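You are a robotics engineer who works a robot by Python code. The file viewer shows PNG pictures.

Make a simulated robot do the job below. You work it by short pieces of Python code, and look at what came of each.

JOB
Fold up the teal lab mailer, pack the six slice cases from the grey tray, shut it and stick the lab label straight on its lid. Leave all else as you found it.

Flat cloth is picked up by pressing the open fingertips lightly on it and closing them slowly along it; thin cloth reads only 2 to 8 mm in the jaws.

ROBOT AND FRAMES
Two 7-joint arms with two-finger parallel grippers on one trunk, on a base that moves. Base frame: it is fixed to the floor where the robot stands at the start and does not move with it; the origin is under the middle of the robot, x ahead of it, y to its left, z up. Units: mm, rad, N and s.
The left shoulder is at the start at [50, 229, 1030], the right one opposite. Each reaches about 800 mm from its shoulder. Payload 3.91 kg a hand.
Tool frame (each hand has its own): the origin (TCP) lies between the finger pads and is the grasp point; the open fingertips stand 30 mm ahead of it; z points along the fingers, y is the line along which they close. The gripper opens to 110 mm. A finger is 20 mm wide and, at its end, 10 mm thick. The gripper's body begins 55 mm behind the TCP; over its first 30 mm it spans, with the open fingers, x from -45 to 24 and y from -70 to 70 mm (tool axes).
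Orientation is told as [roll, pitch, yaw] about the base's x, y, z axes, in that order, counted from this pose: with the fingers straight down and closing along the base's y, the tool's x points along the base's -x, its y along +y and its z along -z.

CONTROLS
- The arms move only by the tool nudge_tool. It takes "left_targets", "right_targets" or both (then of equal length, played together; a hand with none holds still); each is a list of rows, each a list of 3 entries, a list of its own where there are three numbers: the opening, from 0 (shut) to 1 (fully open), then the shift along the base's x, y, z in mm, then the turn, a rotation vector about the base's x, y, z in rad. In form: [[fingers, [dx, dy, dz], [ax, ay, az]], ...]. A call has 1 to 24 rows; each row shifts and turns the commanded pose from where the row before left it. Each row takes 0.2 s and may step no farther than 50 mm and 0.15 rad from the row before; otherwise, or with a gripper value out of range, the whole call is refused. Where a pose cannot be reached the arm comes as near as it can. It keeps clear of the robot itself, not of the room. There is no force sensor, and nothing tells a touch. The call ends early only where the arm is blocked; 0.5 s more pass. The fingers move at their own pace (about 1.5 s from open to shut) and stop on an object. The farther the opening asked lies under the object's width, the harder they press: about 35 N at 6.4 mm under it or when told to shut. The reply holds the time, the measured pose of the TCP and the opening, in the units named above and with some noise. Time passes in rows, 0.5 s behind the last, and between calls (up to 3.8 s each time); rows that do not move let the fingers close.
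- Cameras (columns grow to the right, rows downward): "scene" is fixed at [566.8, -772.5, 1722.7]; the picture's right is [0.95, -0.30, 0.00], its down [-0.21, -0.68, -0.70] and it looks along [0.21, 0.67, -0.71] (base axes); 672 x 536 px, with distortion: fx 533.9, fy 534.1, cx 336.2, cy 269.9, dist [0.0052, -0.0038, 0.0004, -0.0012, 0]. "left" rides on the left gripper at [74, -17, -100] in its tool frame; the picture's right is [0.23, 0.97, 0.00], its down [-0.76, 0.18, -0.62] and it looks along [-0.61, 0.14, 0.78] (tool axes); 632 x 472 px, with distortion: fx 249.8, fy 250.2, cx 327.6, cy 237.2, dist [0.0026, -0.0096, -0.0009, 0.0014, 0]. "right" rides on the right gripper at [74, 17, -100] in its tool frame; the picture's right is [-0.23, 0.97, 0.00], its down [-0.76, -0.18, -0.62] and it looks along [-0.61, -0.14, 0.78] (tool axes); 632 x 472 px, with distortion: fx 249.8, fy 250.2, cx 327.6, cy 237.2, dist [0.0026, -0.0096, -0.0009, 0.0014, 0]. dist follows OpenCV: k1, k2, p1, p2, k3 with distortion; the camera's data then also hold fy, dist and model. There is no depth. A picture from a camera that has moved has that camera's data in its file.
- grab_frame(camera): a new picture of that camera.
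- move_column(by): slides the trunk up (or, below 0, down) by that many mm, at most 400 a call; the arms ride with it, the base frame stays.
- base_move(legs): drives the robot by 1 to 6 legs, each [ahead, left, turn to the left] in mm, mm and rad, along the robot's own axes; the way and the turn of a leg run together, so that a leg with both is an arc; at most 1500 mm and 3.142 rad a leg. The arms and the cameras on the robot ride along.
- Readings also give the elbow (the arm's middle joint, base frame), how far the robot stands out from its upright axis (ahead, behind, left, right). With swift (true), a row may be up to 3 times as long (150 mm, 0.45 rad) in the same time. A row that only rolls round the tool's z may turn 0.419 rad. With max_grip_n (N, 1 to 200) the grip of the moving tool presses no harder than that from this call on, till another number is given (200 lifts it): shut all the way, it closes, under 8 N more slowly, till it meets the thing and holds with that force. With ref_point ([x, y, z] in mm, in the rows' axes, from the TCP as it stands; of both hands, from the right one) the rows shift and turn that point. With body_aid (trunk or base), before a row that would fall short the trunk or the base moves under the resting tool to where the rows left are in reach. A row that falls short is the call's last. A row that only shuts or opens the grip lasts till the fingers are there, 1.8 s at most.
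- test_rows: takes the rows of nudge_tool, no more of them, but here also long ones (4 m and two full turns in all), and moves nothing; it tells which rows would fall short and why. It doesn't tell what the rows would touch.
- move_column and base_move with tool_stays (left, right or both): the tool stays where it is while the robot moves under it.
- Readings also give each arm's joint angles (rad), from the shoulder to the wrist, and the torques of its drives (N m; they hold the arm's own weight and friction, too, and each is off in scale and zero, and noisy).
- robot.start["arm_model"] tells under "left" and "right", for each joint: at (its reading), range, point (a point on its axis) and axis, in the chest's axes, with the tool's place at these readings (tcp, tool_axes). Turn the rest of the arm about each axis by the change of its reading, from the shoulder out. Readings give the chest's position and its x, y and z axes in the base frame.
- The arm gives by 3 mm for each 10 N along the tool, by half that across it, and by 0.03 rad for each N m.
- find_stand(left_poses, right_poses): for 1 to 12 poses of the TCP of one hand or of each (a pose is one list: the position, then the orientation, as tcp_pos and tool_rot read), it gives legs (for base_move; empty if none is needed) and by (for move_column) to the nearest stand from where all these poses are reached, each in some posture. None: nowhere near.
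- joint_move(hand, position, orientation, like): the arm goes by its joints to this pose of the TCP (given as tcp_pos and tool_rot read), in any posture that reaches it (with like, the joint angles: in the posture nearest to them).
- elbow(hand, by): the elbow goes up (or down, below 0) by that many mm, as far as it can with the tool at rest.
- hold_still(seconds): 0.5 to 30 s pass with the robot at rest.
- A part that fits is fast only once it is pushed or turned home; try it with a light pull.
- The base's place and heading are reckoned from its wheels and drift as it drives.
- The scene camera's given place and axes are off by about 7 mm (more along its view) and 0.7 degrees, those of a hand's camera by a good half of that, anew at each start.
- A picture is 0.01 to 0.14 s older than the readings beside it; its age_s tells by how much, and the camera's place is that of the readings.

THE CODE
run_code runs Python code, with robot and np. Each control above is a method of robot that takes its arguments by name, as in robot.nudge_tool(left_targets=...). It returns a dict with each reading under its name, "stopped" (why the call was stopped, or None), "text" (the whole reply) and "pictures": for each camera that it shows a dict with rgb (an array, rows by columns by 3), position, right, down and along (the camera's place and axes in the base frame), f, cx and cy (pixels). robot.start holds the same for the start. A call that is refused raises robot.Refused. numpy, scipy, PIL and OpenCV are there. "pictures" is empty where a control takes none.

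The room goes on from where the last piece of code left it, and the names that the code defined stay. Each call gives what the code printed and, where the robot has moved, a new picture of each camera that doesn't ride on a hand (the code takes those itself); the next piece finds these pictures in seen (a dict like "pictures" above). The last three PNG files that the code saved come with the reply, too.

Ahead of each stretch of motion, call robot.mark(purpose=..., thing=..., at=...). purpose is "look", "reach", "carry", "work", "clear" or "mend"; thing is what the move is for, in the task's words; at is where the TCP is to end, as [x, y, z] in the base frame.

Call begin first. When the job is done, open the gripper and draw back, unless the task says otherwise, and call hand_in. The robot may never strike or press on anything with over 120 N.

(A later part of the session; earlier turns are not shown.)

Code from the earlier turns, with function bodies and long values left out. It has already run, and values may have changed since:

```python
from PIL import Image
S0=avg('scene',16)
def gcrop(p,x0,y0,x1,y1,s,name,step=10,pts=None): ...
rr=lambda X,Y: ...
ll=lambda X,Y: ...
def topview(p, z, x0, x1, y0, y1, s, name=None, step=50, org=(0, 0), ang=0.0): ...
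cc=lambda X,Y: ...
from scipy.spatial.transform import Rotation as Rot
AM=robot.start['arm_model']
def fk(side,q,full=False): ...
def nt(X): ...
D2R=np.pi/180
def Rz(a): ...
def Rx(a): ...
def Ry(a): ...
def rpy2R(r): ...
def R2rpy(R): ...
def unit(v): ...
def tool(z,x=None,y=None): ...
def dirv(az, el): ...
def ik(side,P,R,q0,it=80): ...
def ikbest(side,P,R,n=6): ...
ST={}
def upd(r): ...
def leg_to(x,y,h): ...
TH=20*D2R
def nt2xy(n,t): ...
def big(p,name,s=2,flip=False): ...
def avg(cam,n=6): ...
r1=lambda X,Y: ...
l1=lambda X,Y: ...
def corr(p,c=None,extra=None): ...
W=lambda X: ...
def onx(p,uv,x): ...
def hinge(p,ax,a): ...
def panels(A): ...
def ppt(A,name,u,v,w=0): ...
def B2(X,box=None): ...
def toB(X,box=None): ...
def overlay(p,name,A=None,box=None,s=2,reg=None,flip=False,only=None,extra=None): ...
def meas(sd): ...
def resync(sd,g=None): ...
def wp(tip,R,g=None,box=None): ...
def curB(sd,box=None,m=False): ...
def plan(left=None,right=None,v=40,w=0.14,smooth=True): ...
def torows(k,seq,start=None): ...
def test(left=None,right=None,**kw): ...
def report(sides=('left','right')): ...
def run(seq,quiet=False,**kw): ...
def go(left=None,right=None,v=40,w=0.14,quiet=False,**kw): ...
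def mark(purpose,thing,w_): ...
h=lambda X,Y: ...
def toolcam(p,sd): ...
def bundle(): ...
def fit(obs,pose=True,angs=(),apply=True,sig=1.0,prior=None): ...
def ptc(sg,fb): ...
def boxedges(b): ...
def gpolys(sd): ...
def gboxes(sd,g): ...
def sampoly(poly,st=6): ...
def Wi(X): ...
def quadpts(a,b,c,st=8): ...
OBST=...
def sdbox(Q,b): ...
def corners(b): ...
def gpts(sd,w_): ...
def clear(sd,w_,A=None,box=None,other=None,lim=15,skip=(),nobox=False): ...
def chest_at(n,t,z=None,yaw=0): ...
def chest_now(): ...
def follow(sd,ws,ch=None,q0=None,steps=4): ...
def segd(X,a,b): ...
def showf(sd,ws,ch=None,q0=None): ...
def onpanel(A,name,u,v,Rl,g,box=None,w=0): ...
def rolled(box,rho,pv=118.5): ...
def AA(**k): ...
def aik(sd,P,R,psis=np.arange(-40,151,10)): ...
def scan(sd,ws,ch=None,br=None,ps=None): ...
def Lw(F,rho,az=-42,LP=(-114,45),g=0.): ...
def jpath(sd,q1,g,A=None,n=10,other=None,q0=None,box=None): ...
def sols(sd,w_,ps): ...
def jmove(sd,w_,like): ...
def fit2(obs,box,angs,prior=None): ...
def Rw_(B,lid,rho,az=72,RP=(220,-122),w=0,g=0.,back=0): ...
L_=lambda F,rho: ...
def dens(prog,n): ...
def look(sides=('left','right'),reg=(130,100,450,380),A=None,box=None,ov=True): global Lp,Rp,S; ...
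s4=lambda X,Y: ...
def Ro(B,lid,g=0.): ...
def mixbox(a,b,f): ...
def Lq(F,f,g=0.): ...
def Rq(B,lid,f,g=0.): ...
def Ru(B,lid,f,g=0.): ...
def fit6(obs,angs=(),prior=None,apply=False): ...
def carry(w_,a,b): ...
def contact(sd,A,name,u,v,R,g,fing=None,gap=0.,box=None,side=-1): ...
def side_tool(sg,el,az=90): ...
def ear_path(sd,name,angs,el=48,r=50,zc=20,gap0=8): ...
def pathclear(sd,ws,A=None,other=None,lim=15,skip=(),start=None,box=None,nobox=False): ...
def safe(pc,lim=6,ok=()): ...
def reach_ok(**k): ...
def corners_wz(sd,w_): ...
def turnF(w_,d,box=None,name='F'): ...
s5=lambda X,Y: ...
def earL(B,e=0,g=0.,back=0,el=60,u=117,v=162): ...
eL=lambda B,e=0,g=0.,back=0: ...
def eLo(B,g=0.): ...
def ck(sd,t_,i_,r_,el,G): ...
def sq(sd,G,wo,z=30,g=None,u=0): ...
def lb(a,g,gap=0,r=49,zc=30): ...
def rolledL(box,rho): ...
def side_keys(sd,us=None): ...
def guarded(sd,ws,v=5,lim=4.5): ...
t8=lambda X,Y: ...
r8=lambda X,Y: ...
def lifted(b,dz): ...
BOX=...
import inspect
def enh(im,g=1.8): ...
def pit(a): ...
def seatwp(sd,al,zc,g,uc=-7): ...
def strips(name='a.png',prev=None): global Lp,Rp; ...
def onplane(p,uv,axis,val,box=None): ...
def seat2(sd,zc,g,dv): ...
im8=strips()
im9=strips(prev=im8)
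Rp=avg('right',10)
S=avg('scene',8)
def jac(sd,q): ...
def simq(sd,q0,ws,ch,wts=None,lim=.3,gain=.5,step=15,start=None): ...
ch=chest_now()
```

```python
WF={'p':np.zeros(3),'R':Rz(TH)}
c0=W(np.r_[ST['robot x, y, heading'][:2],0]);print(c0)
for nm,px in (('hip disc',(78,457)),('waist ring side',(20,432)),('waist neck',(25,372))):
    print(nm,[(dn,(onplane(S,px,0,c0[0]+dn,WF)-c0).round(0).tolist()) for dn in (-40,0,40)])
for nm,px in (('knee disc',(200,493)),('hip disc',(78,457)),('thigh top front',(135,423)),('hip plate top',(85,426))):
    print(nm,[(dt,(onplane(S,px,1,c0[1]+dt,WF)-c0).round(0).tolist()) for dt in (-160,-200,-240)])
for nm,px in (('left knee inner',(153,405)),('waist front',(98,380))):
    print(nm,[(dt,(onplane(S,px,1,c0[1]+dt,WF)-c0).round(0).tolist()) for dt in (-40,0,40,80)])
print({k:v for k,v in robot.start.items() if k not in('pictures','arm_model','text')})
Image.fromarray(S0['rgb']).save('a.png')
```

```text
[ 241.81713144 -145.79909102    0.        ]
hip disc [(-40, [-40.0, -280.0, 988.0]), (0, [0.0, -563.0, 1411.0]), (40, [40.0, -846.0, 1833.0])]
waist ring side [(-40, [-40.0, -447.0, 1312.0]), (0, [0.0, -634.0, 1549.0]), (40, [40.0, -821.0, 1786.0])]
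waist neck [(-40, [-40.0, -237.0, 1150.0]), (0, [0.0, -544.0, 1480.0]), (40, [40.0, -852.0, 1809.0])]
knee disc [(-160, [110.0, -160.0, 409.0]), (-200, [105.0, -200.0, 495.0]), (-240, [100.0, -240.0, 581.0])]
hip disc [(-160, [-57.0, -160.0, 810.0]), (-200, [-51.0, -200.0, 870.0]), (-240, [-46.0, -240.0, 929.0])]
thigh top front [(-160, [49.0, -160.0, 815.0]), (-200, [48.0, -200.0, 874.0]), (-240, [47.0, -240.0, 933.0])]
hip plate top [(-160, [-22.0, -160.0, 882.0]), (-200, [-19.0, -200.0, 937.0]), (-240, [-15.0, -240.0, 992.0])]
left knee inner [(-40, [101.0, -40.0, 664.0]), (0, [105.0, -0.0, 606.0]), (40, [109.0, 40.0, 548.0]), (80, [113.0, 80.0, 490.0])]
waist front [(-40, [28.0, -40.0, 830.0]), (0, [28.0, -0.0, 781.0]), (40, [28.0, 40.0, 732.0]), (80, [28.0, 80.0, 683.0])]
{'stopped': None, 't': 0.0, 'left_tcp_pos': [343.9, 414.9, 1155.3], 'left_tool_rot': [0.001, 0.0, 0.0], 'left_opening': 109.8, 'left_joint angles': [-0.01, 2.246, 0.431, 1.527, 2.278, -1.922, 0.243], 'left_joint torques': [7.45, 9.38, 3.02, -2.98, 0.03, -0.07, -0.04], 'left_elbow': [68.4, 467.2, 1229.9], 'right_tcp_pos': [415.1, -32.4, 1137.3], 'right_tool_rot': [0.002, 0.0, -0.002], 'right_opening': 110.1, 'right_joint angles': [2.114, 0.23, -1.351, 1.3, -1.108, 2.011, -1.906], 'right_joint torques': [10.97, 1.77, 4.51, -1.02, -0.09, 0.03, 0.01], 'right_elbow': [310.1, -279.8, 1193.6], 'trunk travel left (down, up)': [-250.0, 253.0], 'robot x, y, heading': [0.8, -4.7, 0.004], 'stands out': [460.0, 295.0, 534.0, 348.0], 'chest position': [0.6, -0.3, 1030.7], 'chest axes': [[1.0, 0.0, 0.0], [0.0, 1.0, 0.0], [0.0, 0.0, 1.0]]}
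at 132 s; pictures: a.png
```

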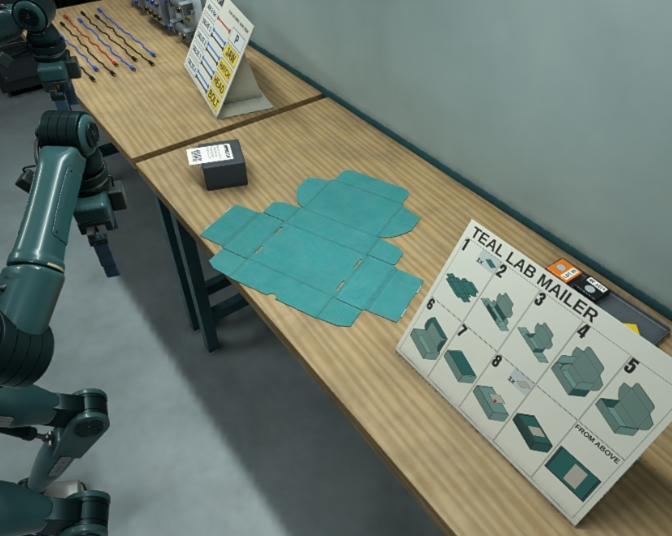

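```python
CASES={'blue':(1115,-560,0),'red':(1121,-645,0),'green':(1080,-755,0),'yellow':(1155,-745,45),'orange':(1211,-563,0),'black':(1215,-633,0)}
def ltool(yaw,lean): return Rz(yaw*D2R)@pit(lean)
def wW(tip,R,g=None): return wp(tip,R,g,WF)
def armcard(pts): return min(segd(OBST['card'],pts[3],pts[5])-42,segd(OBST['card'],pts[1],pts[3])-50,np.linalg.norm(OBST['card']-pts[3],axis=1).min()-58,np.linalg.norm(OBST['card']-pts[5],axis=1).min()-55)
def Lof(sd,w_,ch): return np.linalg.norm(ch[1].T@(w_[0]-190*w_[1][:,2]-ch[0])-[50,229 if sd=='left' else -229,0])
for st in ((452,-467,30),(452,-490,30),(420,-520,45),(520,-420,0)):
    ch=chest_at(st[0],st[1],1281,st[2]);print(st,W(ch[0]+ch[1]@[50,-229,0]).round(0))
    for k,(n,t,yw) in CASES.items():
        for lean in range(0,50,2):
            w_=wW([n,t,867],ltool(-yw,lean))
            if Lof('right',w_,ch)<=583: break
        r=aik('right',ch[1].T@(w_[0]-ch[0]),ch[1].T@w_[1],np.arange(90,211,15))
        s=''
        for m,ps,q in r:
            if m>.15 and ps in(120,135,150,165,180): s+='\n      ps%d m%.2f %s c%d'%(ps,m,q.round(1),armcard(fk('right',q,True)[2]@ch[1].T+ch[0]))
        print('  ',k,'lean',lean,'L',round(Lof('right',w_,ch)),s if st==(452,-467,30) else '')
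```

```text
(452, -467, 30) [ 610. -640. 1281.]
   blue lean 0 L 547 
      ps120 m0.32 [ 1.5  0.8 -2.2  1.1  1.9 -0.9  0.7] c56
      ps120 m0.32 [ 1.5  0.8 -2.2  1.1 -1.2  0.9 -2.4] c56
   red lean 0 L 547 
      ps120 m0.27 [ 1.5  0.9 -2.3  1.1  2.  -0.9  0.5] c54
      ps120 m0.27 [ 1.5  0.9 -2.3  1.1 -1.2  0.9 -2.6] c54
   green lean 0 L 521 
   yellow lean 2 L 582 
      ps120 m0.35 [ 1.4  1.  -2.2  0.8  2.1 -1.   1. ] c42
      ps120 m0.35 [ 1.4  1.  -2.2  0.8 -1.   1.  -2.2] c42
   orange lean 16 L 582 
      ps120 m0.39 [ 1.4  0.7 -2.2  0.8  1.8 -0.8  0.6] c42
      ps120 m0.39 [ 1.4  0.7 -2.2  0.8 -1.3  0.8 -2.5] c42
   black lean 16 L 581 
      ps120 m0.37 [ 1.4  0.8 -2.2  0.8  1.9 -0.7  0.5] c43
      ps120 m0.34 [ 1.4  0.8 -2.2  0.8 -1.2  0.7 -2.7] c43
(452, -490, 30) [ 610. -663. 1281.]
   blue lean 0 L 551 
   red lean 0 L 547 
   green lean 0 L 517 
   yellow lean 2 L 579 
   orange lean 18 L 580 
   black lean 16 L 582 
(420, -520, 45) [ 617. -647. 1281.]
   blue lean 0 L 541 
   red lean 0 L 540 
   green lean 0 L 513 
   yellow lean 0 L 580 
   orange lean 14 L 583 
   black lean 14 L 580 
(520, -420, 0) [ 570. -649. 1281.]
   blue lean 2 L 578 
   red lean 2 L 577 
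   green lean 0 L 556 
   yellow lean 16 L 581 
   orange lean 30 L 582 
   black lean 30 L 580
at 132 s; pictures: none, as the robot has not moved
```

```python
def mkbox(n,t,yaw=0): return {'p':Wi([n,t,859.3]),'R':Rz(TH+yaw*D2R)}
NEW=mkbox(745,-200)
def casewp(k,ch,dz=0,g=.6):
    n,t,yw=CASES[k]
    for lean in range(0,50,2):
        if Lof('right',wW([n,t,867],ltool(-yw,lean)),ch)<=583: break
    return wW([n,t,867+dz],ltool(-yw,lean),g),lean
SLOT={'blue':(-22,0),'red':(-22,-66),'green':(-22,66),'yellow':(36,0),'orange':(36,-66),'black':(36,66)}
def cycle(ch,order,box,via=(925,-410,1095)):
    ws=[];nm=[]
    for k in order:
        w0,lean=casewp(k,ch);u,v=SLOT[k];n,t,yw=CASES[k]
        V=wW(via,ltool(0,8),.6)
        seq=[V,casewp(k,ch,110)[0],w0,casewp(k,ch,110)[0],wW(via,ltool(0,lean),.6),wp([u-10,v,170],pit(lean),.5,box),wp([u,v,6],pit(lean),.5,box),wp([u-10,v,170],pit(lean),.5,box)]
        ws+=seq;nm+=[k+':'+x for x in('via','abv','grasp','up','via2','over','place','out')]
    return ws,nm
ch=chest_at(452,-467,1281,30)
V=wW((925,-410,1095),ltool(0,8),.6)
cands=[x for x in aik('right',ch[1].T@(V[0]-ch[0]),ch[1].T@V[1],np.arange(60,151,10)) if x[2][5]>0]
for x in cands: print(x[1],round(x[0],2),x[2].round(2))
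for ps0 in (90,100,110):
    q0=[x for x in cands if x[1]==ps0]
    if not q0: continue
    ws,nm=cycle(ch,['blue','red','green','yellow','orange','black'],NEW)
    o=simq('right',q0[0][2],ws,ch,gain=1.)
    print('ps0',ps0)
    for k in range(len(ws)):
        oo=[x for x in o if x[0]==k]
        if nm[k].split(':')[1] in('grasp','place'): print('  ',nm[k],oo[-1][1].round(2),'card',round(min(armcard(x[2]) for x in o if k-1<=x[0]<=k+1)),'err',round(max(x[3] for x in oo),1),'elb',W(oo[-1][2][3]).round(0))
```

```text
70 0.04 [ 1.2   0.72 -1.02  1.98 -1.86  1.96 -1.52]
80 0.19 [ 1.38  0.78 -1.24  1.98 -1.76  1.82 -1.48]
90 0.33 [ 1.58  0.81 -1.48  1.98 -1.66  1.67 -1.46]
100 0.48 [ 1.79  0.81 -1.73  1.98 -1.57  1.53 -1.45]
110 0.53 [ 1.99  0.77 -1.97  1.98 -1.48  1.38 -1.46]
110 0.0 [-1.15  2.37  1.17  1.98 -1.48  1.38 -1.46]
120 0.38 [ 2.16  0.7  -2.18  1.98 -1.38  1.23 -1.48]
120 0.12 [-0.98  2.44  0.96  1.98 -1.38  1.23 -1.48]
130 0.2 [ 2.3   0.6  -2.37  1.98 -1.27  1.09 -1.52]
130 0.03 [-0.84  2.54  0.78  1.98 -1.27  1.09 -1.52]
140 0.04 [ 2.41  0.49 -2.52  1.98 -1.14  0.95 -1.58]
ps0 90
   blue:grasp [ 1.19  0.86 -1.58  1.06 -1.64  1.19 -2.41] card 13 err 0.0 elb [ 895. -732. 1200.]
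   blue:place [ 1.22 -0.06 -1.81  1.39 -1.89  1.31 -1.09] card 28 err 0.0 elb [ 840. -464. 1170.]
   red:grasp [ 1.19  1.01 -1.64  1.06 -1.56  1.14 -2.57] card 17 err 0.0 elb [ 881. -775. 1213.]
   red:place [ 1.24  0.12 -1.86  1.68 -1.95  1.29 -0.96] card 2 err 0.0 elb [ 872. -511. 1175.]
   green:grasp [ 1.23  1.3  -1.79  1.23 -1.47  1.02 -2.7 ] card 13 err 0.0 elb [ 839. -846. 1242.]
   green:place [ 1.21 -0.28 -1.8   1.   -1.81  1.29 -1.26] card 87 err 0.0 elb [ 792. -413. 1174.]
   yellow:grasp [ 1.13  1.03 -1.57  0.75 -1.48  1.14 -2.12] card 14 err 0.0 elb [ 877. -781. 1206.]
   yellow:place [ 1.23 -0.   -1.78  1.31 -1.9   1.31 -1.22] card 18 err 0.0 elb [ 851. -477. 1173.]
   orange:grasp [ 1.2   0.72 -1.59  0.75 -1.74  0.95 -2.51] card 4 err 0.0 elb [ 903. -691. 1191.]
   orange:place [ 1.24  0.11 -1.89  1.66 -2.18  1.44 -0.9 ] card 3 err 0.0 elb [ 870. -509. 1173.]
   black:grasp [ 1.16  0.85 -1.56  0.76 -1.69  0.92 -2.64] card 8 err 0.0 elb [ 894. -730. 1194.]
   black:place [ 1.17 -0.29 -1.78  0.98 -2.12  1.38 -1.2 ] card 80 err 0.0 elb [ 787. -414. 1165.]
ps0 100
   blue:grasp [ 1.32  0.85 -1.84  1.06 -1.49  1.1  -2.41] card 31 err 0.0 elb [ 903. -725. 1222.]
   blue:place [ 1.35 -0.1  -1.98  1.39 -1.73  1.16 -1.05] card 54 err 0.0 elb [ 842. -448. 1207.]
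   red:grasp [ 1.35  1.   -1.91  1.06 -1.41  1.05 -2.58] card 33 err 0.0 elb [ 889. -768. 1234.]
   red:place [ 1.41  0.06 -2.04  1.68 -1.81  1.12 -0.9 ] card 41 err 0.0 elb [ 874. -488. 1221.]
   green:grasp [ 1.45  1.27 -2.1   1.23 -1.36  0.95 -2.72] card 23 err 0.0 elb [ 847. -839. 1258.]
   green:place [ 1.28 -0.3  -1.91  1.   -1.68  1.21 -1.25] card 97 err 0.0 elb [ 793. -406. 1192.]
   yellow:grasp [ 1.2   1.03 -1.71  0.75 -1.39  1.1  -2.13] card 20 err 0.0 elb [ 880. -779. 1214.]
   yellow:place [ 1.29 -0.02 -1.86  1.31 -1.82  1.24 -1.2 ] card 28 err 0.0 elb [ 853. -471. 1189.]
   orange:grasp [ 1.25  0.72 -1.71  0.75 -1.65  0.92 -2.5 ] card 12 err 0.0 elb [ 906. -689. 1200.]
   orange:place [ 1.31  0.08 -1.97  1.66 -2.12  1.37 -0.86] card 17 err 0.0 elb [ 872. -498. 1194.]
   black:grasp [ 1.22  0.85 -1.69  0.76 -1.6   0.89 -2.64] card 16 err 0.0 elb [ 897. -728. 1202.]
   black:place [ 1.21 -0.3  -1.83  0.98 -2.06  1.35 -1.19] card 89 err 0.0 elb [ 789. -411. 1173.]
ps0 110
   blue:grasp [ 1.43  0.82 -2.06  1.06 -1.34  1.02 -2.42] card 45 err 0.0 elb [ 909. -715. 1241.]
   blue:place [ 1.46 -0.16 -2.11  1.39 -1.59  1.04 -1.04] card 86 err 0.0 elb [ 837. -433. 1238.]
   red:grasp [ 1.44  0.97 -2.09  1.06 -1.3   0.99 -2.59] card 43 err 0.0 elb [ 894. -761. 1247.]
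   red:place [ 1.52 -0.01 -2.17  1.68 -1.7   0.98 -0.87] card 76 err 0.0 elb [ 867. -469. 1254.]
   green:grasp [ 1.56  1.25 -2.27  1.23 -1.29  0.91 -2.73] card 29 err 0.0 elb [ 852. -834. 1267.]
   green:place [ 1.32 -0.32 -1.97  1.   -1.61  1.18 -1.24] card 104 err 0.0 elb [ 793. -403. 1201.]
   yellow:grasp [ 1.23  1.02 -1.77  0.75 -1.35  1.09 -2.13] card 23 err 0.0 elb [ 881. -777. 1217.]
   yellow:place [ 1.32 -0.03 -1.9   1.31 -1.78  1.21 -1.2 ] card 34 err 0.0 elb [ 854. -467. 1197.]
   orange:grasp [ 1.27  0.72 -1.77  0.75 -1.61  0.9  -2.5 ] card 16 err 0.0 elb [ 907. -688. 1203.]
   orange:place [ 1.34  0.07 -2.01  1.66 -2.09  1.34 -0.84] card 25 err 0.0 elb [ 872. -493. 1203.]
   black:grasp [ 1.24  0.85 -1.74  0.76 -1.56  0.87 -2.64] card 19 err 0.0 elb [ 899. -727. 1206.]
   black:place [ 1.22 -0.3  -1.86  0.98 -2.03  1.34 -1.18] card 90 err 0.0 elb [ 789. -409. 1176.]
at 132 s; pictures: none, as the robot has not moved
```

```python
import time
from scipy.spatial import cKDTree
CT=cKDTree(OBST['card'])
def armcard(pts):
    f=np.linspace(0,1,9)[:,None]
    fa=pts[3]+(pts[5]-pts[3])*f;ua=pts[1]+(pts[3]-pts[1])*f
    return min((CT.query(fa)[0]-np.array([60,48,40,38,36,36,36,40,52])).min(),(CT.query(ua)[0]-np.array([70,60,50,42,42,42,42,48,60])).min())
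def casewp(k,ch,dz=0,g=.6,sd='right',LM=583):
    n,t,yw=CASES[k]
    if k=='yellow' and sd=='left': yw=45
    for lean in range(0,50,2):
        if Lof(sd,wW([n,t,867],ltool(-yw,lean)),ch)<=LM: break
    return wW([n,t,867+dz],ltool(-yw,lean),g),lean
def cycle(ch,order,box,sd,via=(925,-410,1095)):
    ws=[];nm=[]
    for k in order:
        w0,lean=casewp(k,ch,sd=sd);u,v=SLOT[k];up=casewp(k,ch,110,sd=sd)[0]
        seq=[wW(via,ltool(0,8),.6),up,w0,up,wW(via,ltool(0,lean),.6),wp([u-10,v,170],pit(lean),.5,box),wp([u,v,6],pit(lean),.5,box),wp([u-10,v,170],pit(lean),.5,box)]
        ws+=seq;nm+=[k+':'+x for x in('via','abv','grasp','up','via2','over','place','out')]
    return ws,nm
def evalstand(sd,ts,h,box,order=('black','orange','yellow','green','red','blue'),ps0=125,verb=False):
    sg=1 if sd=='right' else -1;a=abs(h)*D2R
    nc=575-max(50*np.cos(a)+0*np.sin(a),30*np.cos(a)+195*np.sin(a)) if sg*h>=0 else 500
    tc=ts-(50*np.sin(h*D2R)-sg*229*np.cos(h*D2R));ch=chest_at(nc,tc,1281,h)
    ws,nm=cycle(ch,order,box,sd);V=ws[0]
    c=[x for x in aik(sd,ch[1].T@(V[0]-ch[0]),ch[1].T@V[1],np.arange(60,181,5)) if x[2][5]*(1 if sd=='right' else -1)>0 and x[0]>.25]
    if not c: print(sd,ts,h,'none');return
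    b=max(c,key=lambda x:x[1]);o=simq(sd,b[2],ws,ch,gain=1.,step=30);rg=np.array(AM[sd]['range'])
    cl=[round(min(armcard(x[2]) for x in o if 8*i<=x[0]<=8*i+3)) for i in range(len(order))];cp=[round(min(armcard(x[2]) for x in o if 8*i+4<=x[0]<=8*i+7)) for i in range(len(order))]
    print(sd,'ts',ts,'h',h,'c',round(nc),round(tc),'ps',b[1],'pick',cl,'place',cp,'err',round(max(x[3] for x in o)),'m',round(min(np.minimum(x[1]-rg[:,0],rg[:,1]-x[1]).min() for x in o),2),'lean',[casewp(k,ch,sd=sd)[1] for k in order])
    if verb:
        for k in range(len(ws)):
            oo=[x for x in o if x[0]==k]
            if nm[k].split(':')[1] in('grasp','place'): print('  ',nm[k],oo[-1][1].round(2),'elb',W(oo[-1][2][3]).round(0))
    return ch,b[2]
t0=time.time()
for ts in (-560,-640):
    for h in (15,30,50): evalstand('right',ts,h,NEW)
for ts in (-520,-600):
    for h in (-15,-30): evalstand('left',ts,h,NEW)
print(time.time()-t0)
```

```text
right ts -560 h 15 c 496 -352 ps 125 pick [29, -1, 4, 4, 3, 6] place [84, -6, 14, 66, -17, 16] err 0 m 0.02 lean [20, 18, 10, 0, 0, 0]
right ts -560 h 30 c 452 -387 ps 120 pick [104, 107, 104, 62, 103, 103] place [88, 95, 104, 95, 113, 114] err 396 m 0.0 lean [18, 16, 8, 0, 0, 0]
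right ts -560 h 50 c 406 -451 ps 125 pick [102, 101, -15, -21, 1, 89] place [94, 100, 47, 38, 113, 114] err 283 m 0.0 lean [16, 14, 8, 0, 0, 0]
right ts -640 h 15 c 496 -432 ps 140 pick [32, -13, 2, -5, -2, -5] place [56, 6, 19, 55, -4, 25] err 93 m 0.0 lean [18, 18, 4, 0, 0, 0]
right ts -640 h 30 c 452 -467 ps 125 pick [38, 16, 25, 27, 30, 30] place [94, 30, 39, 81, 25, 55] err 0 m 0.04 lean [16, 16, 2, 0, 0, 0]
right ts -640 h 50 c 406 -531 ps 120 pick [106, 107, 76, -31, 95, 103] place [92, 94, 115, 33, 113, 114] err 366 m 0.0 lean [16, 16, 2, 0, 0, 0]
left ts -520 h -15 c 496 -728 ps 125 pick [101, 105, 99, -39, -42, 1] place [78, 90, 90, -15, 21, 50] err 304 m 0.0 lean [22, 18, 14, 0, 0, 0]
left ts -520 h -30 c 452 -693 ps 115 pick [103, 107, 65, 38, 59, 74] place [84, 95, 58, 50, 72, 86] err 261 m 0.0 lean [20, 16, 14, 0, 0, 0]
left ts -600 h -15 c 496 -808 ps 180 pick [34, 35, 39, 43, 53, 57] place [89, 90, 104, 103, 113, 114] err 40 m 0.0 lean [18, 18, 8, 0, 0, 0]
left ts -600 h -30 c 452 -773 ps 180 pick [37, 34, 37, 37, 52, 59] place [94, 95, 107, 103, 113, 114] err 0 m 0.1 lean [16, 16, 6, 0, 0, 0]
11.044604778289795
at 132 s; pictures: none, as the robot has not moved
```

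```python
def evalstand(sd,ts,h,box,order=('black','orange','yellow','green','red','blue'),LM=583,verb=False,via=(925,-415,1095)):
    sg=1 if sd=='right' else -1;a=abs(h)*D2R
    nc=575-max(50*np.cos(a),30*np.cos(a)+195*np.sin(a))
    tc=ts-(50*np.sin(h*D2R)-sg*229*np.cos(h*D2R));ch=chest_at(nc,tc,1281,h)
    casewp.__defaults__=(0,.6,'right',LM)
    ws,nm=cycle(ch,order,box,sd,via);V=ws[0]
    c=[x for x in aik(sd,ch[1].T@(V[0]-ch[0]),ch[1].T@V[1],np.arange(60,181,5)) if x[2][5]*sg>0 and x[0]>.28 and x[2][0]>.3]
    if not c: print(sd,ts,h,'none');return
    b=max(c,key=lambda x:x[1]);o=simq(sd,b[2],ws,ch,gain=1.,step=25);rg=np.array(AM[sd]['range'])
    cl=[round(min(armcard(x[2]) for x in o if 8*i<=x[0]<=8*i+3)) for i in range(len(order))];cp=[round(min(armcard(x[2]) for x in o if 8*i+4<=x[0]<=8*i+7)) for i in range(len(order))]
    print(sd,'ts',ts,'h',h,'box',W(box['p'])[:2].round(),'LM',LM,'c',round(nc),round(tc),'ps',b[1],'pick',cl,'place',cp,'err',round(max(x[3] for x in o)),'m',round(min(np.minimum(x[1]-rg[:,0],rg[:,1]-x[1]).min() for x in o),2),'lean',[casewp(k,ch,sd=sd)[1] for k in order])
    if verb:
        print(b[2].round(2))
        for k in range(len(ws)):
            oo=[x for x in o if x[0]==k]
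            if nm[k].split(':')[1] in('grasp','place'): print('  ',nm[k],oo[-1][1].round(2),'elb',W(oo[-1][2][3]).round(0))
    return ch,b[2]
t0=time.time()
for ts in (-540,-600,-660):
    for h in (30,45,60):
        for bx in (mkbox(745,-200),mkbox(800,-230)): evalstand('right',ts,h,bx)
for ts in (-480,-540,-600):
    for h in (-15,-30): evalstand('left',ts,h,NEW)
print(time.time()-t0)
```

```text
right ts -540 h 30 box [ 745. -200.] LM 583 c 452 -367 ps 105 pick [33, 34, 35, 27, 42, 49] place [89, 69, 94, 76, 66, 107] err 8 m 0.0 lean [18, 16, 10, 0, 0, 0]
right ts -540 h 30 box [ 800. -230.] LM 583 c 452 -367 ps 105 pick [33, 34, 36, 27, 42, 48] place [89, 54, 76, 76, 50, 78] err 8 m 0.0 lean [18, 16, 10, 0, 0, 0]
right ts -540 h 45 box [ 745. -200.] LM 583 c 416 -413 ps 85 pick [45, 43, 45, 30, 49, 54] place [84, 65, 67, 67, 46, 89] err 20 m 0.0 lean [18, 14, 10, 0, 0, 0]
right ts -540 h 45 box [ 800. -230.] LM 583 c 416 -413 ps 85 pick [45, 43, 45, 30, 49, 54] place [84, 53, 48, 60, 39, 61] err 20 m 0.0 lean [18, 14, 10, 0, 0, 0]
right ts -540 h 60 box [ 745. -200.] LM 583 c 391 -469 ps 100 pick [39, 30, -27, -24, -9, 3] place [89, 99, 28, 27, 38, 44] err 219 m 0.0 lean [18, 14, 10, 0, 0, 0]
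right ts -540 h 60 box [ 800. -230.] LM 583 c 391 -469 ps 100 pick [39, 27, 54, 13, 53, 56] place [89, 99, -36, 14, 8, 2] err 197 m 0.0 lean [18, 14, 10, 0, 0, 0]
right ts -600 h 30 box [ 745. -200.] LM 583 c 452 -427 ps 115 pick [36, 25, 32, 29, 39, 44] place [94, 42, 57, 80, 49, 82] err 0 m 0.15 lean [16, 16, 6, 0, 0, 0]
right ts -600 h 30 box [ 800. -230.] LM 583 c 452 -427 ps 115 pick [36, 35, 41, 32, 49, 55] place [94, 65, 75, 81, 70, 94] err 0 m 0.14 lean [16, 16, 6, 0, 0, 0]
right ts -600 h 45 box [ 745. -200.] LM 583 c 416 -473 ps 100 pick [47, 43, 48, 34, 54, 59] place [94, 77, 74, 68, 64, 98] err 0 m 0.02 lean [16, 14, 4, 0, 0, 0]
right ts -600 h 45 box [ 800. -230.] LM 583 c 416 -473 ps 100 pick [47, 43, 48, 34, 54, 58] place [94, 62, 60, 68, 52, 72] err 0 m 0.02 lean [16, 14, 4, 0, 0, 0]
right ts -600 h 60 box [ 745. -200.] LM 583 c 391 -529 ps 80 pick [52, 46, 61, 15, 59, 61] place [84, 37, 33, 70, 34, 67] err 8 m 0.0 lean [16, 14, 4, 0, 0, 0]
right ts -600 h 60 box [ 800. -230.] LM 583 c 391 -529 ps 80 pick [52, 46, 61, 15, 59, 61] place [61, 37, 25, 49, 34, 46] err 11 m 0.0 lean [16, 14, 4, 0, 0, 0]
right ts -660 h 30 box [ 745. -200.] LM 583 c 452 -487 ps 125 pick [38, 8, 18, 21, 19, 16] place [94, 19, 32, 78, 8, 42] err 14 m 0.0 lean [16, 18, 2, 0, 0, 0]
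right ts -660 h 30 box [ 800. -230.] LM 583 c 452 -487 ps 125 pick [38, 22, 31, 31, 38, 38] place [92, 40, 38, 76, 40, 51] err 0 m 0.12 lean [16, 18, 2, 0, 0, 0]
right ts -660 h 45 box [ 745. -200.] LM 583 c 416 -533 ps 110 pick [46, 36, 48, 40, 56, 58] place [94, 68, 74, 75, 70, 95] err 0 m 0.13 lean [16, 16, 0, 0, 0, 0]
right ts -660 h 45 box [ 800. -230.] LM 583 c 416 -533 ps 110 pick [46, 39, 50, 40, 56, 58] place [94, 65, 62, 75, 60, 73] err 0 m 0.13 lean [16, 16, 0, 0, 0, 0]
right ts -660 h 60 box [ 745. -200.] LM 583 c 391 -589 ps 95 pick [54, 47, 60, 18, 64, 63] place [86, 69, 53, 65, 59, 88] err 0 m 0.05 lean [16, 16, 0, 0, 0, 0]
right ts -660 h 60 box [ 800. -230.] LM 583 c 391 -589 ps 95 pick [54, 47, 61, 18, 63, 63] place [86, 60, 40, 65, 51, 65] err 0 m 0.04 lean [16, 16, 0, 0, 0, 0]
left -480 -15 none
left -480 -30 none
left ts -540 h -15 box [ 745. -200.] LM 583 c 496 -748 ps 105 pick [103, 105, 101, -40, -39, -6] place [84, 89, 95, -15, 15, 44] err 294 m 0.0 lean [20, 18, 12, 0, 0, 0]
left ts -540 h -30 box [ 745. -200.] LM 583 c 452 -713 ps 110 pick [-43, 107, 70, 40, 62, 77] place [-23, 94, 70, 52, 74, 87] err 243 m 0.0 lean [18, 16, 10, 0, 0, 0]
left ts -600 h -15 box [ 745. -200.] LM 583 c 496 -808 ps 110 pick [104, 105, 103, 94, 103, -38] place [89, 89, 103, 103, 113, 14] err 263 m 0.0 lean [18, 18, 8, 0, 0, 0]
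left ts -600 h -30 box [ 745. -200.] LM 583 c 452 -773 ps 105 pick [-45, 107, 105, 94, 103, 103] place [-6, 94, 108, 103, 113, 113] err 219 m 0.0 lean [16, 16, 6, 0, 0, 0]
25.17520260810852
at 132 s; pictures: none, as the robot has not moved
```

```python
for ts,h in ((-670,45),(-700,45),(-690,50),(-720,50)):
    for via in ((925,-415,1095),(960,-420,1080)):
        evalstand('right',ts,h,NEW,via=via,order=('orange','black','yellow','green','red','blue'))
ch,qv=evalstand('right',-690,48,NEW,via=(950,-420,1085),order=('orange','black','yellow','green','red','blue'),verb=True)
```

```text
right ts -670 h 45 box [ 745. -200.] LM 583 c 416 -543 ps 110 pick [44, 44, 47, 41, 55, 55] place [87, 94, 70, 76, 67, 91] err 0 m 0.16 lean [18, 16, 0, 0, 0, 0]
right ts -670 h 45 box [ 745. -200.] LM 583 c 416 -543 ps 110 pick [44, 44, 47, 41, 55, 55] place [87, 94, 70, 77, 68, 92] err 0 m 0.16 lean [18, 16, 0, 0, 0, 0]
right ts -700 h 45 box [ 745. -200.] LM 583 c 416 -573 ps 115 pick [42, 41, 42, 42, 50, 45] place [84, 94, 68, 81, 57, 87] err 36 m 0.0 lean [20, 16, 0, 0, 0, 0]
right ts -700 h 45 box [ 745. -200.] LM 583 c 416 -573 ps 115 pick [42, 41, 42, 42, 50, 46] place [85, 94, 68, 81, 58, 87] err 36 m 0.0 lean [20, 16, 0, 0, 0, 0]
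right ts -690 h 50 box [ 745. -200.] LM 583 c 406 -581 ps 110 pick [43, 46, 53, 42, 58, 56] place [88, 94, 77, 74, 69, 94] err 0 m 0.11 lean [18, 16, 0, 0, 0, 0]
right ts -690 h 50 box [ 745. -200.] LM 583 c 406 -581 ps 110 pick [43, 46, 53, 42, 58, 56] place [88, 94, 77, 74, 70, 95] err 0 m 0.11 lean [18, 16, 0, 0, 0, 0]
right ts -720 h 50 box [ 745. -200.] LM 583 c 406 -611 ps 115 pick [42, 44, 264, 264, 264, 264] place [79, 89, 264, 264, 264, 264] err 1388 m 0.0 lean [22, 18, 0, 0, 0, 0]
right ts -720 h 50 box [ 745. -200.] LM 583 c 406 -611 ps 110 pick [42, 44, 22, 45, 105, 106] place [79, 19, 60, 108, 117, 118] err 760 m 0.0 lean [22, 18, 0, 0, 0, 0]
right ts -690 h 48 box [ 745. -200.] LM 583 c 410 -574 ps 110 pick [42, 45, 50, 43, 55, 53] place [89, 94, 73, 76, 65, 91] err 0 m 0.1 lean [18, 16, 0, 0, 0, 0]
[ 2.12  0.9  -2.23  1.81 -1.43  1.31 -1.51]
   orange:grasp [ 1.39  0.88 -2.18  0.76 -1.31  0.74 -2.38] elb [ 920. -692. 1232.]
   orange:place [ 1.53  0.11 -2.22  1.46 -1.82  1.12 -0.81] elb [ 834. -473. 1256.]
   black:grasp [ 1.37  1.02 -2.16  0.77 -1.23  0.74 -2.56] elb [ 918. -733. 1235.]
   black:place [ 1.3  -0.3  -2.07  0.48 -1.62  1.19 -1.39] elb [ 719. -411. 1194.]
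   yellow:grasp [ 1.36  1.22 -2.15  0.8  -1.02  0.98 -2.09] elb [ 904. -795. 1244.]
   yellow:place [ 1.41  0.07 -2.03  1.01 -1.46  1.09 -1.35] elb [ 820. -465. 1222.]
   green:grasp [ 1.68  1.49 -2.39  1.3  -1.34  0.9  -2.57] elb [ 869. -866. 1271.]
   green:place [ 1.3  -0.27 -1.95  0.53 -1.44  1.19 -1.48] elb [ 727. -414. 1194.]
   red:grasp [ 1.43  1.18 -2.11  1.07 -1.26  0.97 -2.5 ] elb [ 909. -780. 1252.]
   red:place [ 1.46  0.19 -2.08  1.47 -1.63  1.04 -0.98] elb [ 849. -492. 1238.]
   blue:grasp [ 1.43  1.   -2.09  1.01 -1.27  0.99 -2.36] elb [ 920. -725. 1246.]
   blue:place [ 1.43 -0.   -2.07  1.12 -1.47  1.06 -1.18] elb [ 805. -451. 1229.]
at 132 s; pictures: none, as the robot has not moved
```

```python
for via in ((930,-415,1135),(960,-415,1135),(950,-420,1100)):
    ch,qv=evalstand('right',-645,45,NEW,via=via,order=('orange','black','yellow','green','red','blue'))
def sw(sd,g,dt=0,zc=17,v=None):
    a=np.radians(35);v=v or (113.2 if sd=='left' else -117.4);return wp([-6+10*np.cos(a),v+dt,zc+10*np.sin(a)],pit(35),g)
D=-222.7
L=[sw('left',.075,D)];Rr=[sw('right',.075,D)]
print(reach_ok(left=L,right=Rr))
for sd,x in (('left',L),('right',Rr)):
    o=simq(sd,ST[sd+'_joint angles'],x,chest_now(),gain=1.);print(sd,o[-1][1].round(2),W(o[-1][2][3]).round(0),min(armcard(y[2]) for y in o),clear(sd,x[-1],nobox=True,lim=150))
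```

```text
right ts -645 h 45 box [ 745. -200.] LM 583 c 416 -518 ps 105 pick [45, 47, 52, 39, 55, 58] place [90, 111, 77, 74, 70, 95] err 0 m 0.1 lean [16, 16, 2, 0, 0, 0]
right ts -645 h 45 box [ 745. -200.] LM 583 c 416 -518 ps 105 pick [45, 47, 52, 39, 55, 58] place [91, 111, 78, 75, 70, 95] err 0 m 0.11 lean [16, 16, 2, 0, 0, 0]
right ts -645 h 45 box [ 745. -200.] LM 583 c 416 -518 ps 105 pick [45, 47, 52, 39, 56, 59] place [87, 103, 78, 73, 71, 96] err 0 m 0.11 lean [16, 16, 2, 0, 0, 0]
every row is in reach
True
left [ 1.03  0.47 -1.5   1.82  0.46 -1.4   1.42] [ 538.  203. 1088.] 410.55452455727016 {'table': (16, 'f+')}
right [ 1.25  0.78 -1.76  1.94 -2.59  1.15 -1.67] [ 511. -579. 1155.] 231.11789240846616 {'table': (16, 'f+')}
at 132 s; pictures: scene
```

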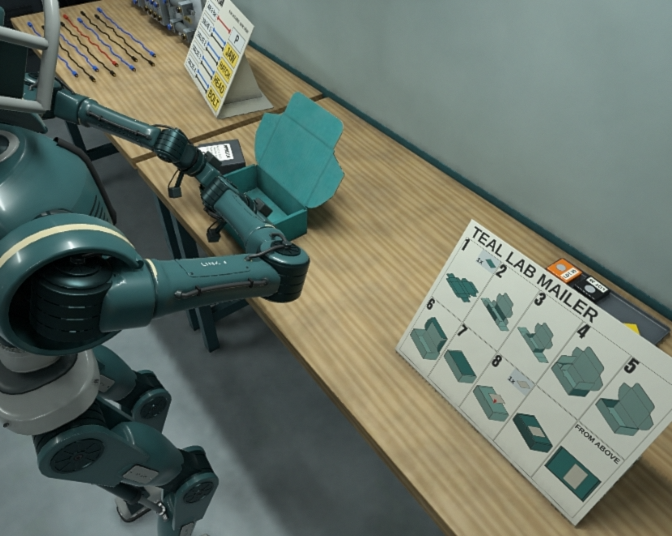

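```python
GUARD=15
mark('carry','teal lab mailer, to within reach of the tray',sw('right',.075,D))
go(left=[sw('left',.075)],right=[sw('right',.075)],quiet=True)
go(left=[sw('left',.075,-15,19),sw('left',.075,D+15,19),sw('left',.075,D,16.5)],right=[sw('right',.075,-15,19),sw('right',.075,D+15,19),sw('right',.075,D,16.5)],v=[15,30,15])
BOX.update(mkbox(745,-200))
strips();look(ov=True,reg=(180,100,500,380))
```

```text
left tipB [   0.2 -109.8   22.4] errB [-1.9 -0.1  0.2] rerr [-0.004  0.002 -0.002] open 9.3 q [ 1.04  0.47 -1.51  1.83  0.47 -1.4   1.43] elb [-208.  178.  230.]
right tipB [   0.6 -340.2   22.6] errB [-1.5 -0.   0.4] rerr [ 0.002  0.004 -0.004] open 9.3 q [ 1.22  0.78 -1.71  1.96 -2.59  1.17 -1.69] elb [-235. -606.  290.]
at 135 s; pictures: scene, l.png, r.png, s.png
```

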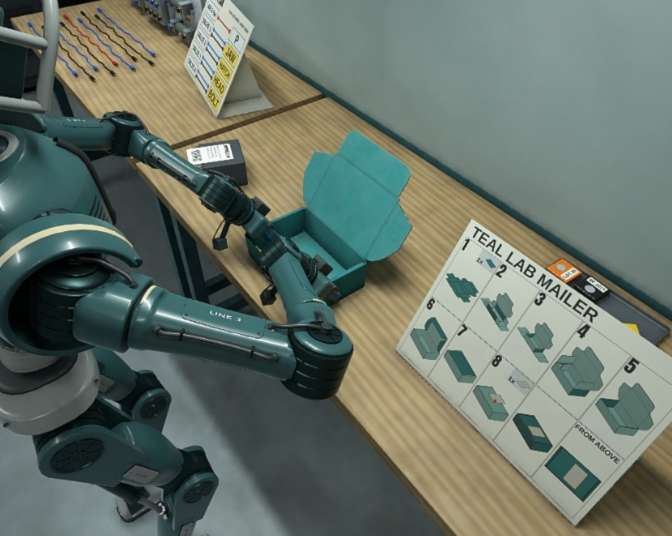

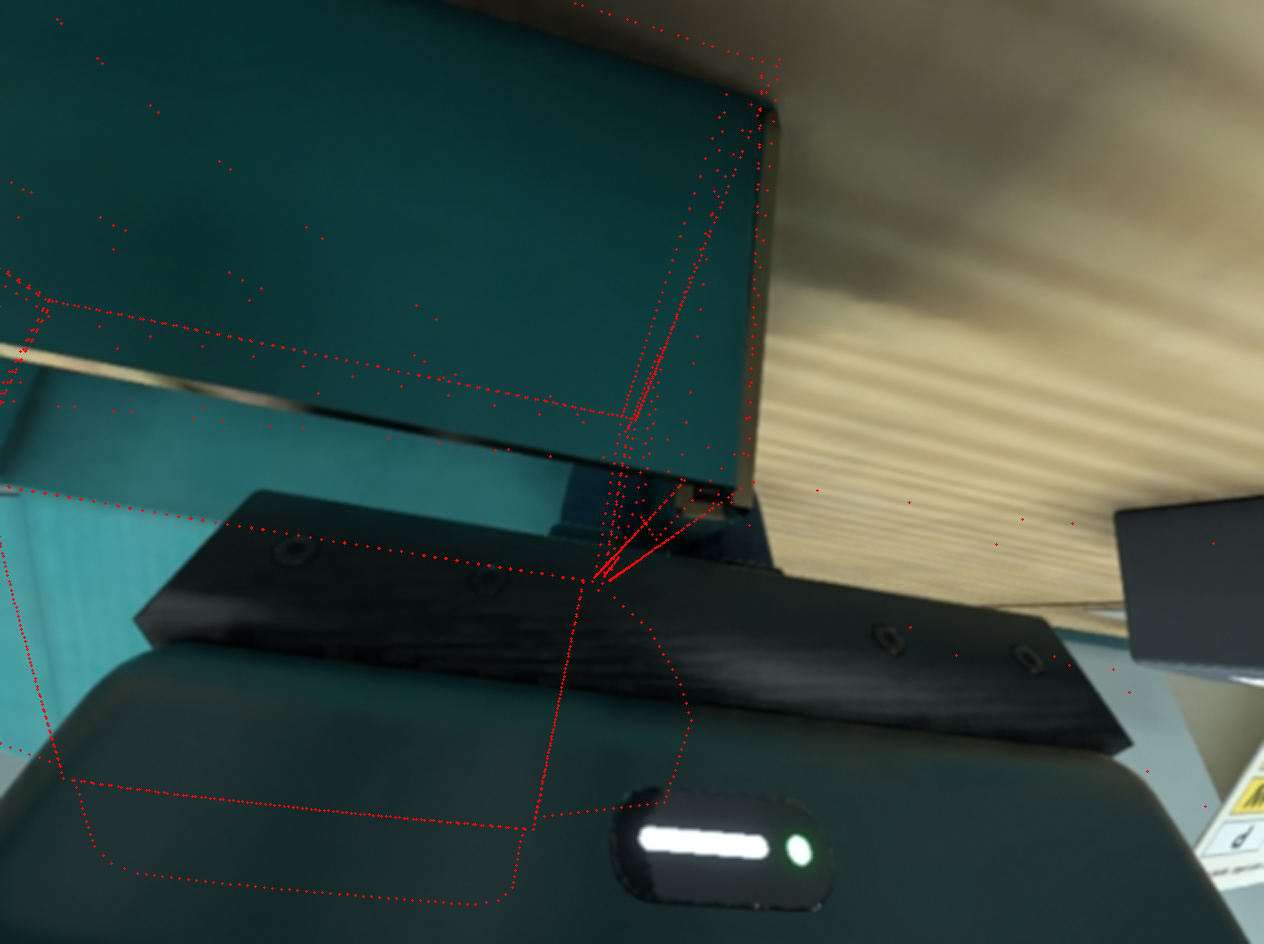

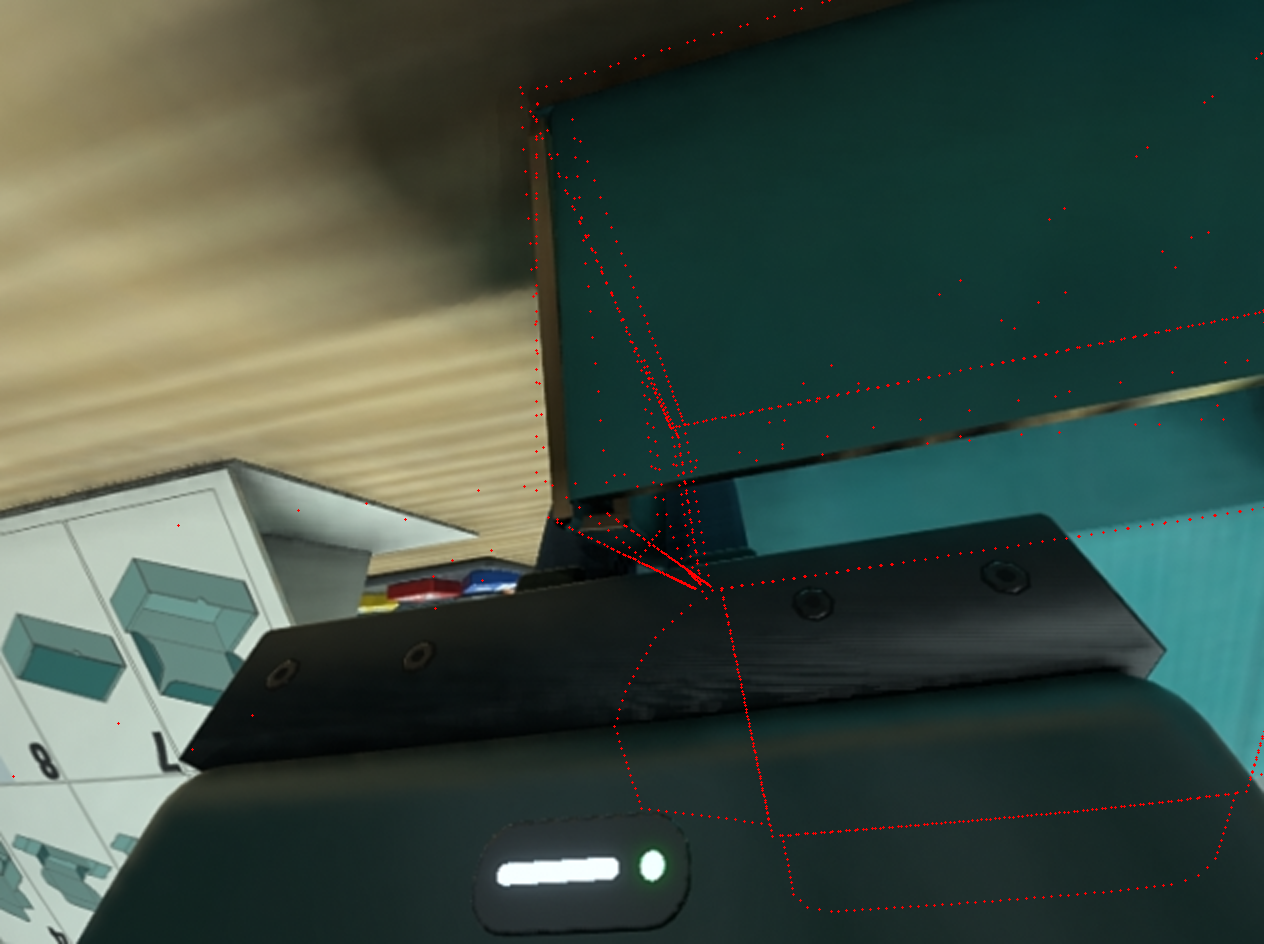

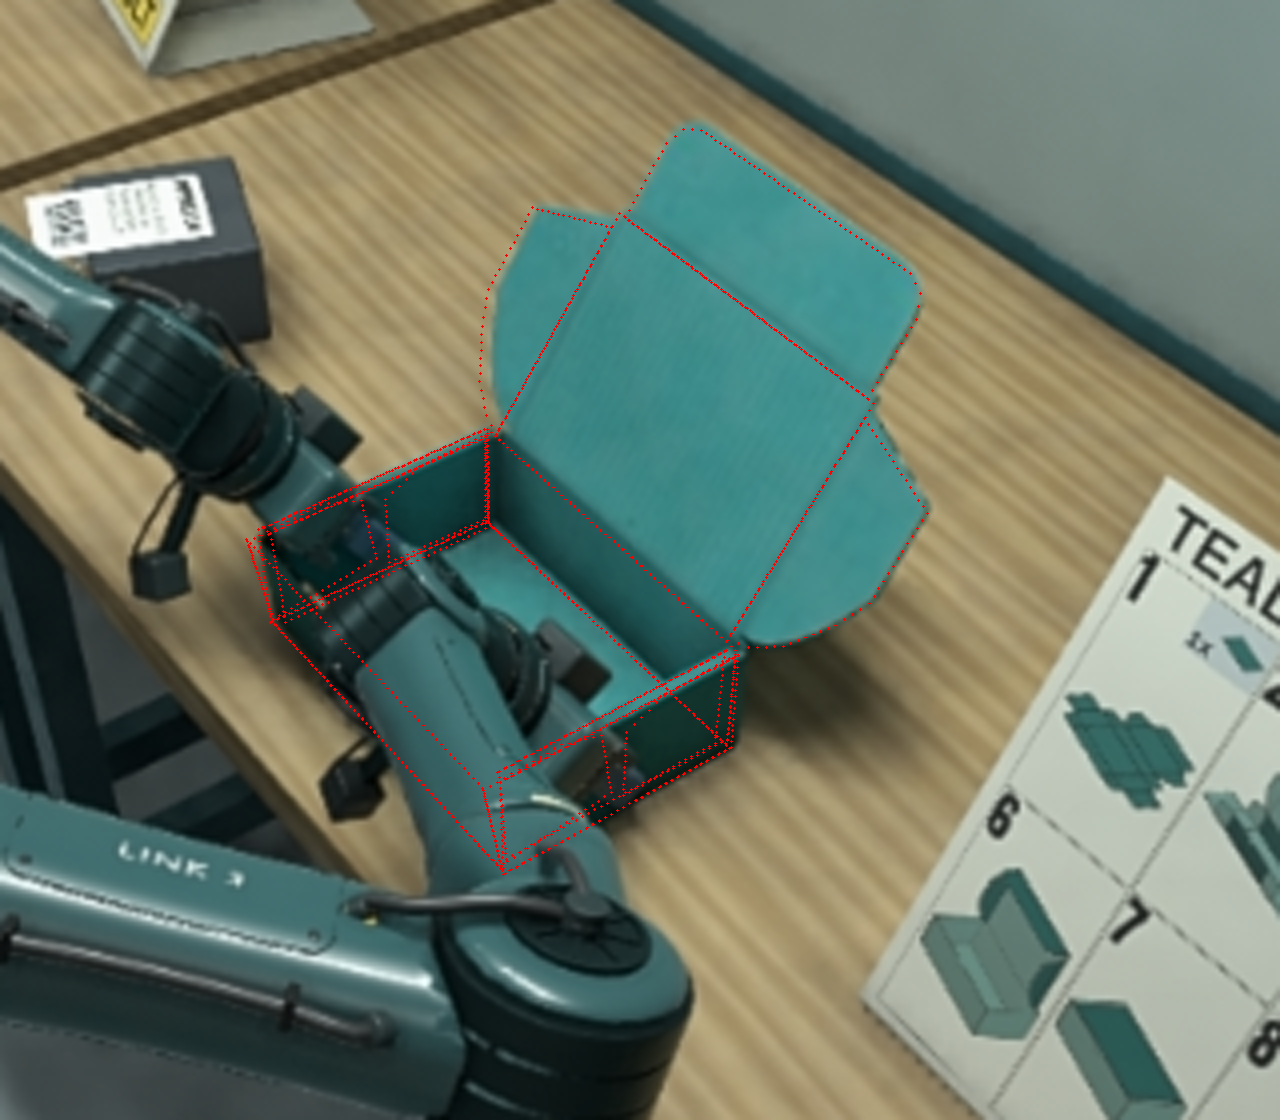

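```python
BOX.update(mkbox(749,-200))
STAND=(416,-518,45);chF=chest_at(STAND[0],STAND[1],1281,STAND[2]);ch0=chest_now()
def rel(w_,a,b): # the pose that rides from chest b to be w_ at chest a
    M=b[1]@a[1].T;return (b[0]+M@(w_[0]-a[0]),M@w_[1],w_[2])
VIA=wW((940,-420,1135),ltool(0,8),.6)
chl=chest_at(241.8,-145.8,ch0[0][2],0)
V0=rel(VIA,chF,chl);print(W(V0[0]+30*V0[1][:,2]).round(0))
Rr=[wp([-2,-115,24],pit(35),.25),wp([-25,-115,105],pit(33),.25),V0]
L=[wp([-2,115.5,24],pit(35),.25),wp([-25,115.5,105],pit(33),.25),wW((690,70,1000),pit(30),.3)]
for sd,x in (('left',L),('right',Rr)):
    o=simq(sd,ST[sd+'_joint angles'],x,ch0,gain=1.);print(sd,o[-1][1].round(2),W(o[-1][2][3]).round(0),round(max(y[3] for y in o)),pathclear(sd,x,lim=30))
for x in aik('right',chF[1].T@(VIA[0]-chF[0]),chF[1].T@VIA[1],np.arange(80,131,5)):
    if x[2][5]>0 and x[2][0]>0: print(x[1],round(x[0],2),x[2].round(2),W(fk('right',x[2],True)[2][3]@ch0[1].T+ch0[0]).round(0))
```

```text
[ 682. -447. 1087.]
left [ 1.16  1.05 -1.28  2.28  0.89 -1.46  1.2 ] [ 452.  341. 1170.] 0 {'floor': (17, 'f-', '0/18'), 'F': (17, 'body', '0/18'), 'eFL': (4, 'F+', '0/18'), 'eBL': (4, 'f+', '0/18'), 'sL': (1, 'f+', '0/18'), 'tL': (1, 'F-', '0/18'), 'iL': (1, 'F-', '0/18'), 'table': (18, 'f-', '0/18')}
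right [ 1.62  1.07 -1.4   1.93 -1.61  1.77 -1.51] [ 456. -638. 1245.] 0 {'floor': (17, 'f+', '0/20'), 'F': (17, 'body', '0/20'), 'eFR': (3, 'f-', '0/20'), 'eBR': (3, 'f-', '0/20'), 'sR': (1, 'F-', '0/20'), 'tR': (1, 'F-', '0/20'), 'iR': (1, 'f+', '0/20'), 'table': (18, 'f-', '0/20')}
80 0.21 [ 1.58  1.07 -1.35  1.94 -1.62  1.79 -1.51] [ 454. -639. 1240.]
85 0.29 [ 1.73  1.08 -1.53  1.94 -1.57  1.72 -1.51] [ 450. -640. 1260.]
90 0.36 [ 1.88  1.08 -1.72  1.94 -1.53  1.65 -1.51] [ 446. -640. 1281.]
95 0.43 [ 2.03  1.06 -1.9   1.94 -1.48  1.58 -1.52] [ 442. -637. 1301.]
100 0.5 [ 2.16  1.04 -2.06  1.94 -1.43  1.5  -1.53] [ 439. -633. 1322.]
105 0.36 [ 2.27  1.   -2.21  1.94 -1.38  1.43 -1.54] [ 436. -627. 1342.]
110 0.23 [ 2.37  0.95 -2.34  1.94 -1.33  1.36 -1.55] [ 433. -620. 1361.]
115 0.11 [ 2.45  0.9  -2.45  1.94 -1.28  1.29 -1.57] [ 431. -610. 1380.]
120 0.01 [ 2.52  0.84 -2.55  1.94 -1.22  1.22 -1.6 ] [ 429. -600. 1397.]
at 135 s; pictures: none, as the robot has not moved
```

```python
Rr=[wp([-2,-116,24],pit(35),.25),wp([-25,-116,105],pit(33),.25),wp([-45,-150,150],pit(28),.6)]
L=[wp([-2,114.5,24],pit(35),.25),wp([-25,114.5,105],pit(33),.25),wW((690,70,1000),pit(30),.3)]
print(pathclear('right',Rr[1:],start=Rr[0],lim=30))
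mark('clear','teal lab mailer',Rr[-1])
go(left=L,right=Rr,v=[30,30,40])
qV=np.array([2.27,1.0,-2.21,1.94,-1.38,1.43,-1.54])
jpath('right',qV,.6,n=8)
look(ov=False,reg=(180,100,500,380))
```

```text
{'F': (25, 'body', '0/11'), 'eFR': (14, 'F-', '0/11'), 'eBR': (14, 'f-', '0/11'), 'sR': (11, 'f-', '0/11'), 'tR': (10, 'F+', '0/11'), 'iR': (10, 'F+', '0/11')}
left tipB [-59.9 269.1 141. ] errB [-0.9 -1.   0.2] rerr [ 0.003 -0.002 -0.003] open 33.0 q [ 1.14  1.05 -1.26  2.28  0.88 -1.47  1.2 ] elb [-298.  540.  307.]
right tipB [ -46.6 -149.3  151.1] errB [-1.4  0.8  1.2] rerr [-0.002  0.005  0.001] open 66.3 q [ 1.46  0.99 -1.56  2.2  -2.12  1.39 -1.88] elb [-271. -424.  354.]
0.0 [ -47. -149.  149.] [ 0.46 -0.   -0.89] {}
0.1 [ -48. -162.  153.] [ 0.41 -0.03 -0.91] {}
0.2 [ -50. -175.  158.] [ 0.36 -0.07 -0.93] {}
0.4 [ -52. -189.  165.] [ 0.31 -0.09 -0.95] {}
0.5 [ -55. -202.  174.] [ 0.26 -0.11 -0.96] {}
0.6 [ -58. -215.  185.] [ 0.22 -0.12 -0.97] {}
0.8 [ -62. -228.  197.] [ 0.17 -0.12 -0.98] {}
0.9 [ -66. -239.  211.] [ 0.13 -0.12 -0.98] {}
1.0 [ -71. -250.  226.] [ 0.09 -0.1  -0.99] {}
at 138 s; pictures: scene, l.png, r.png, s.png
```

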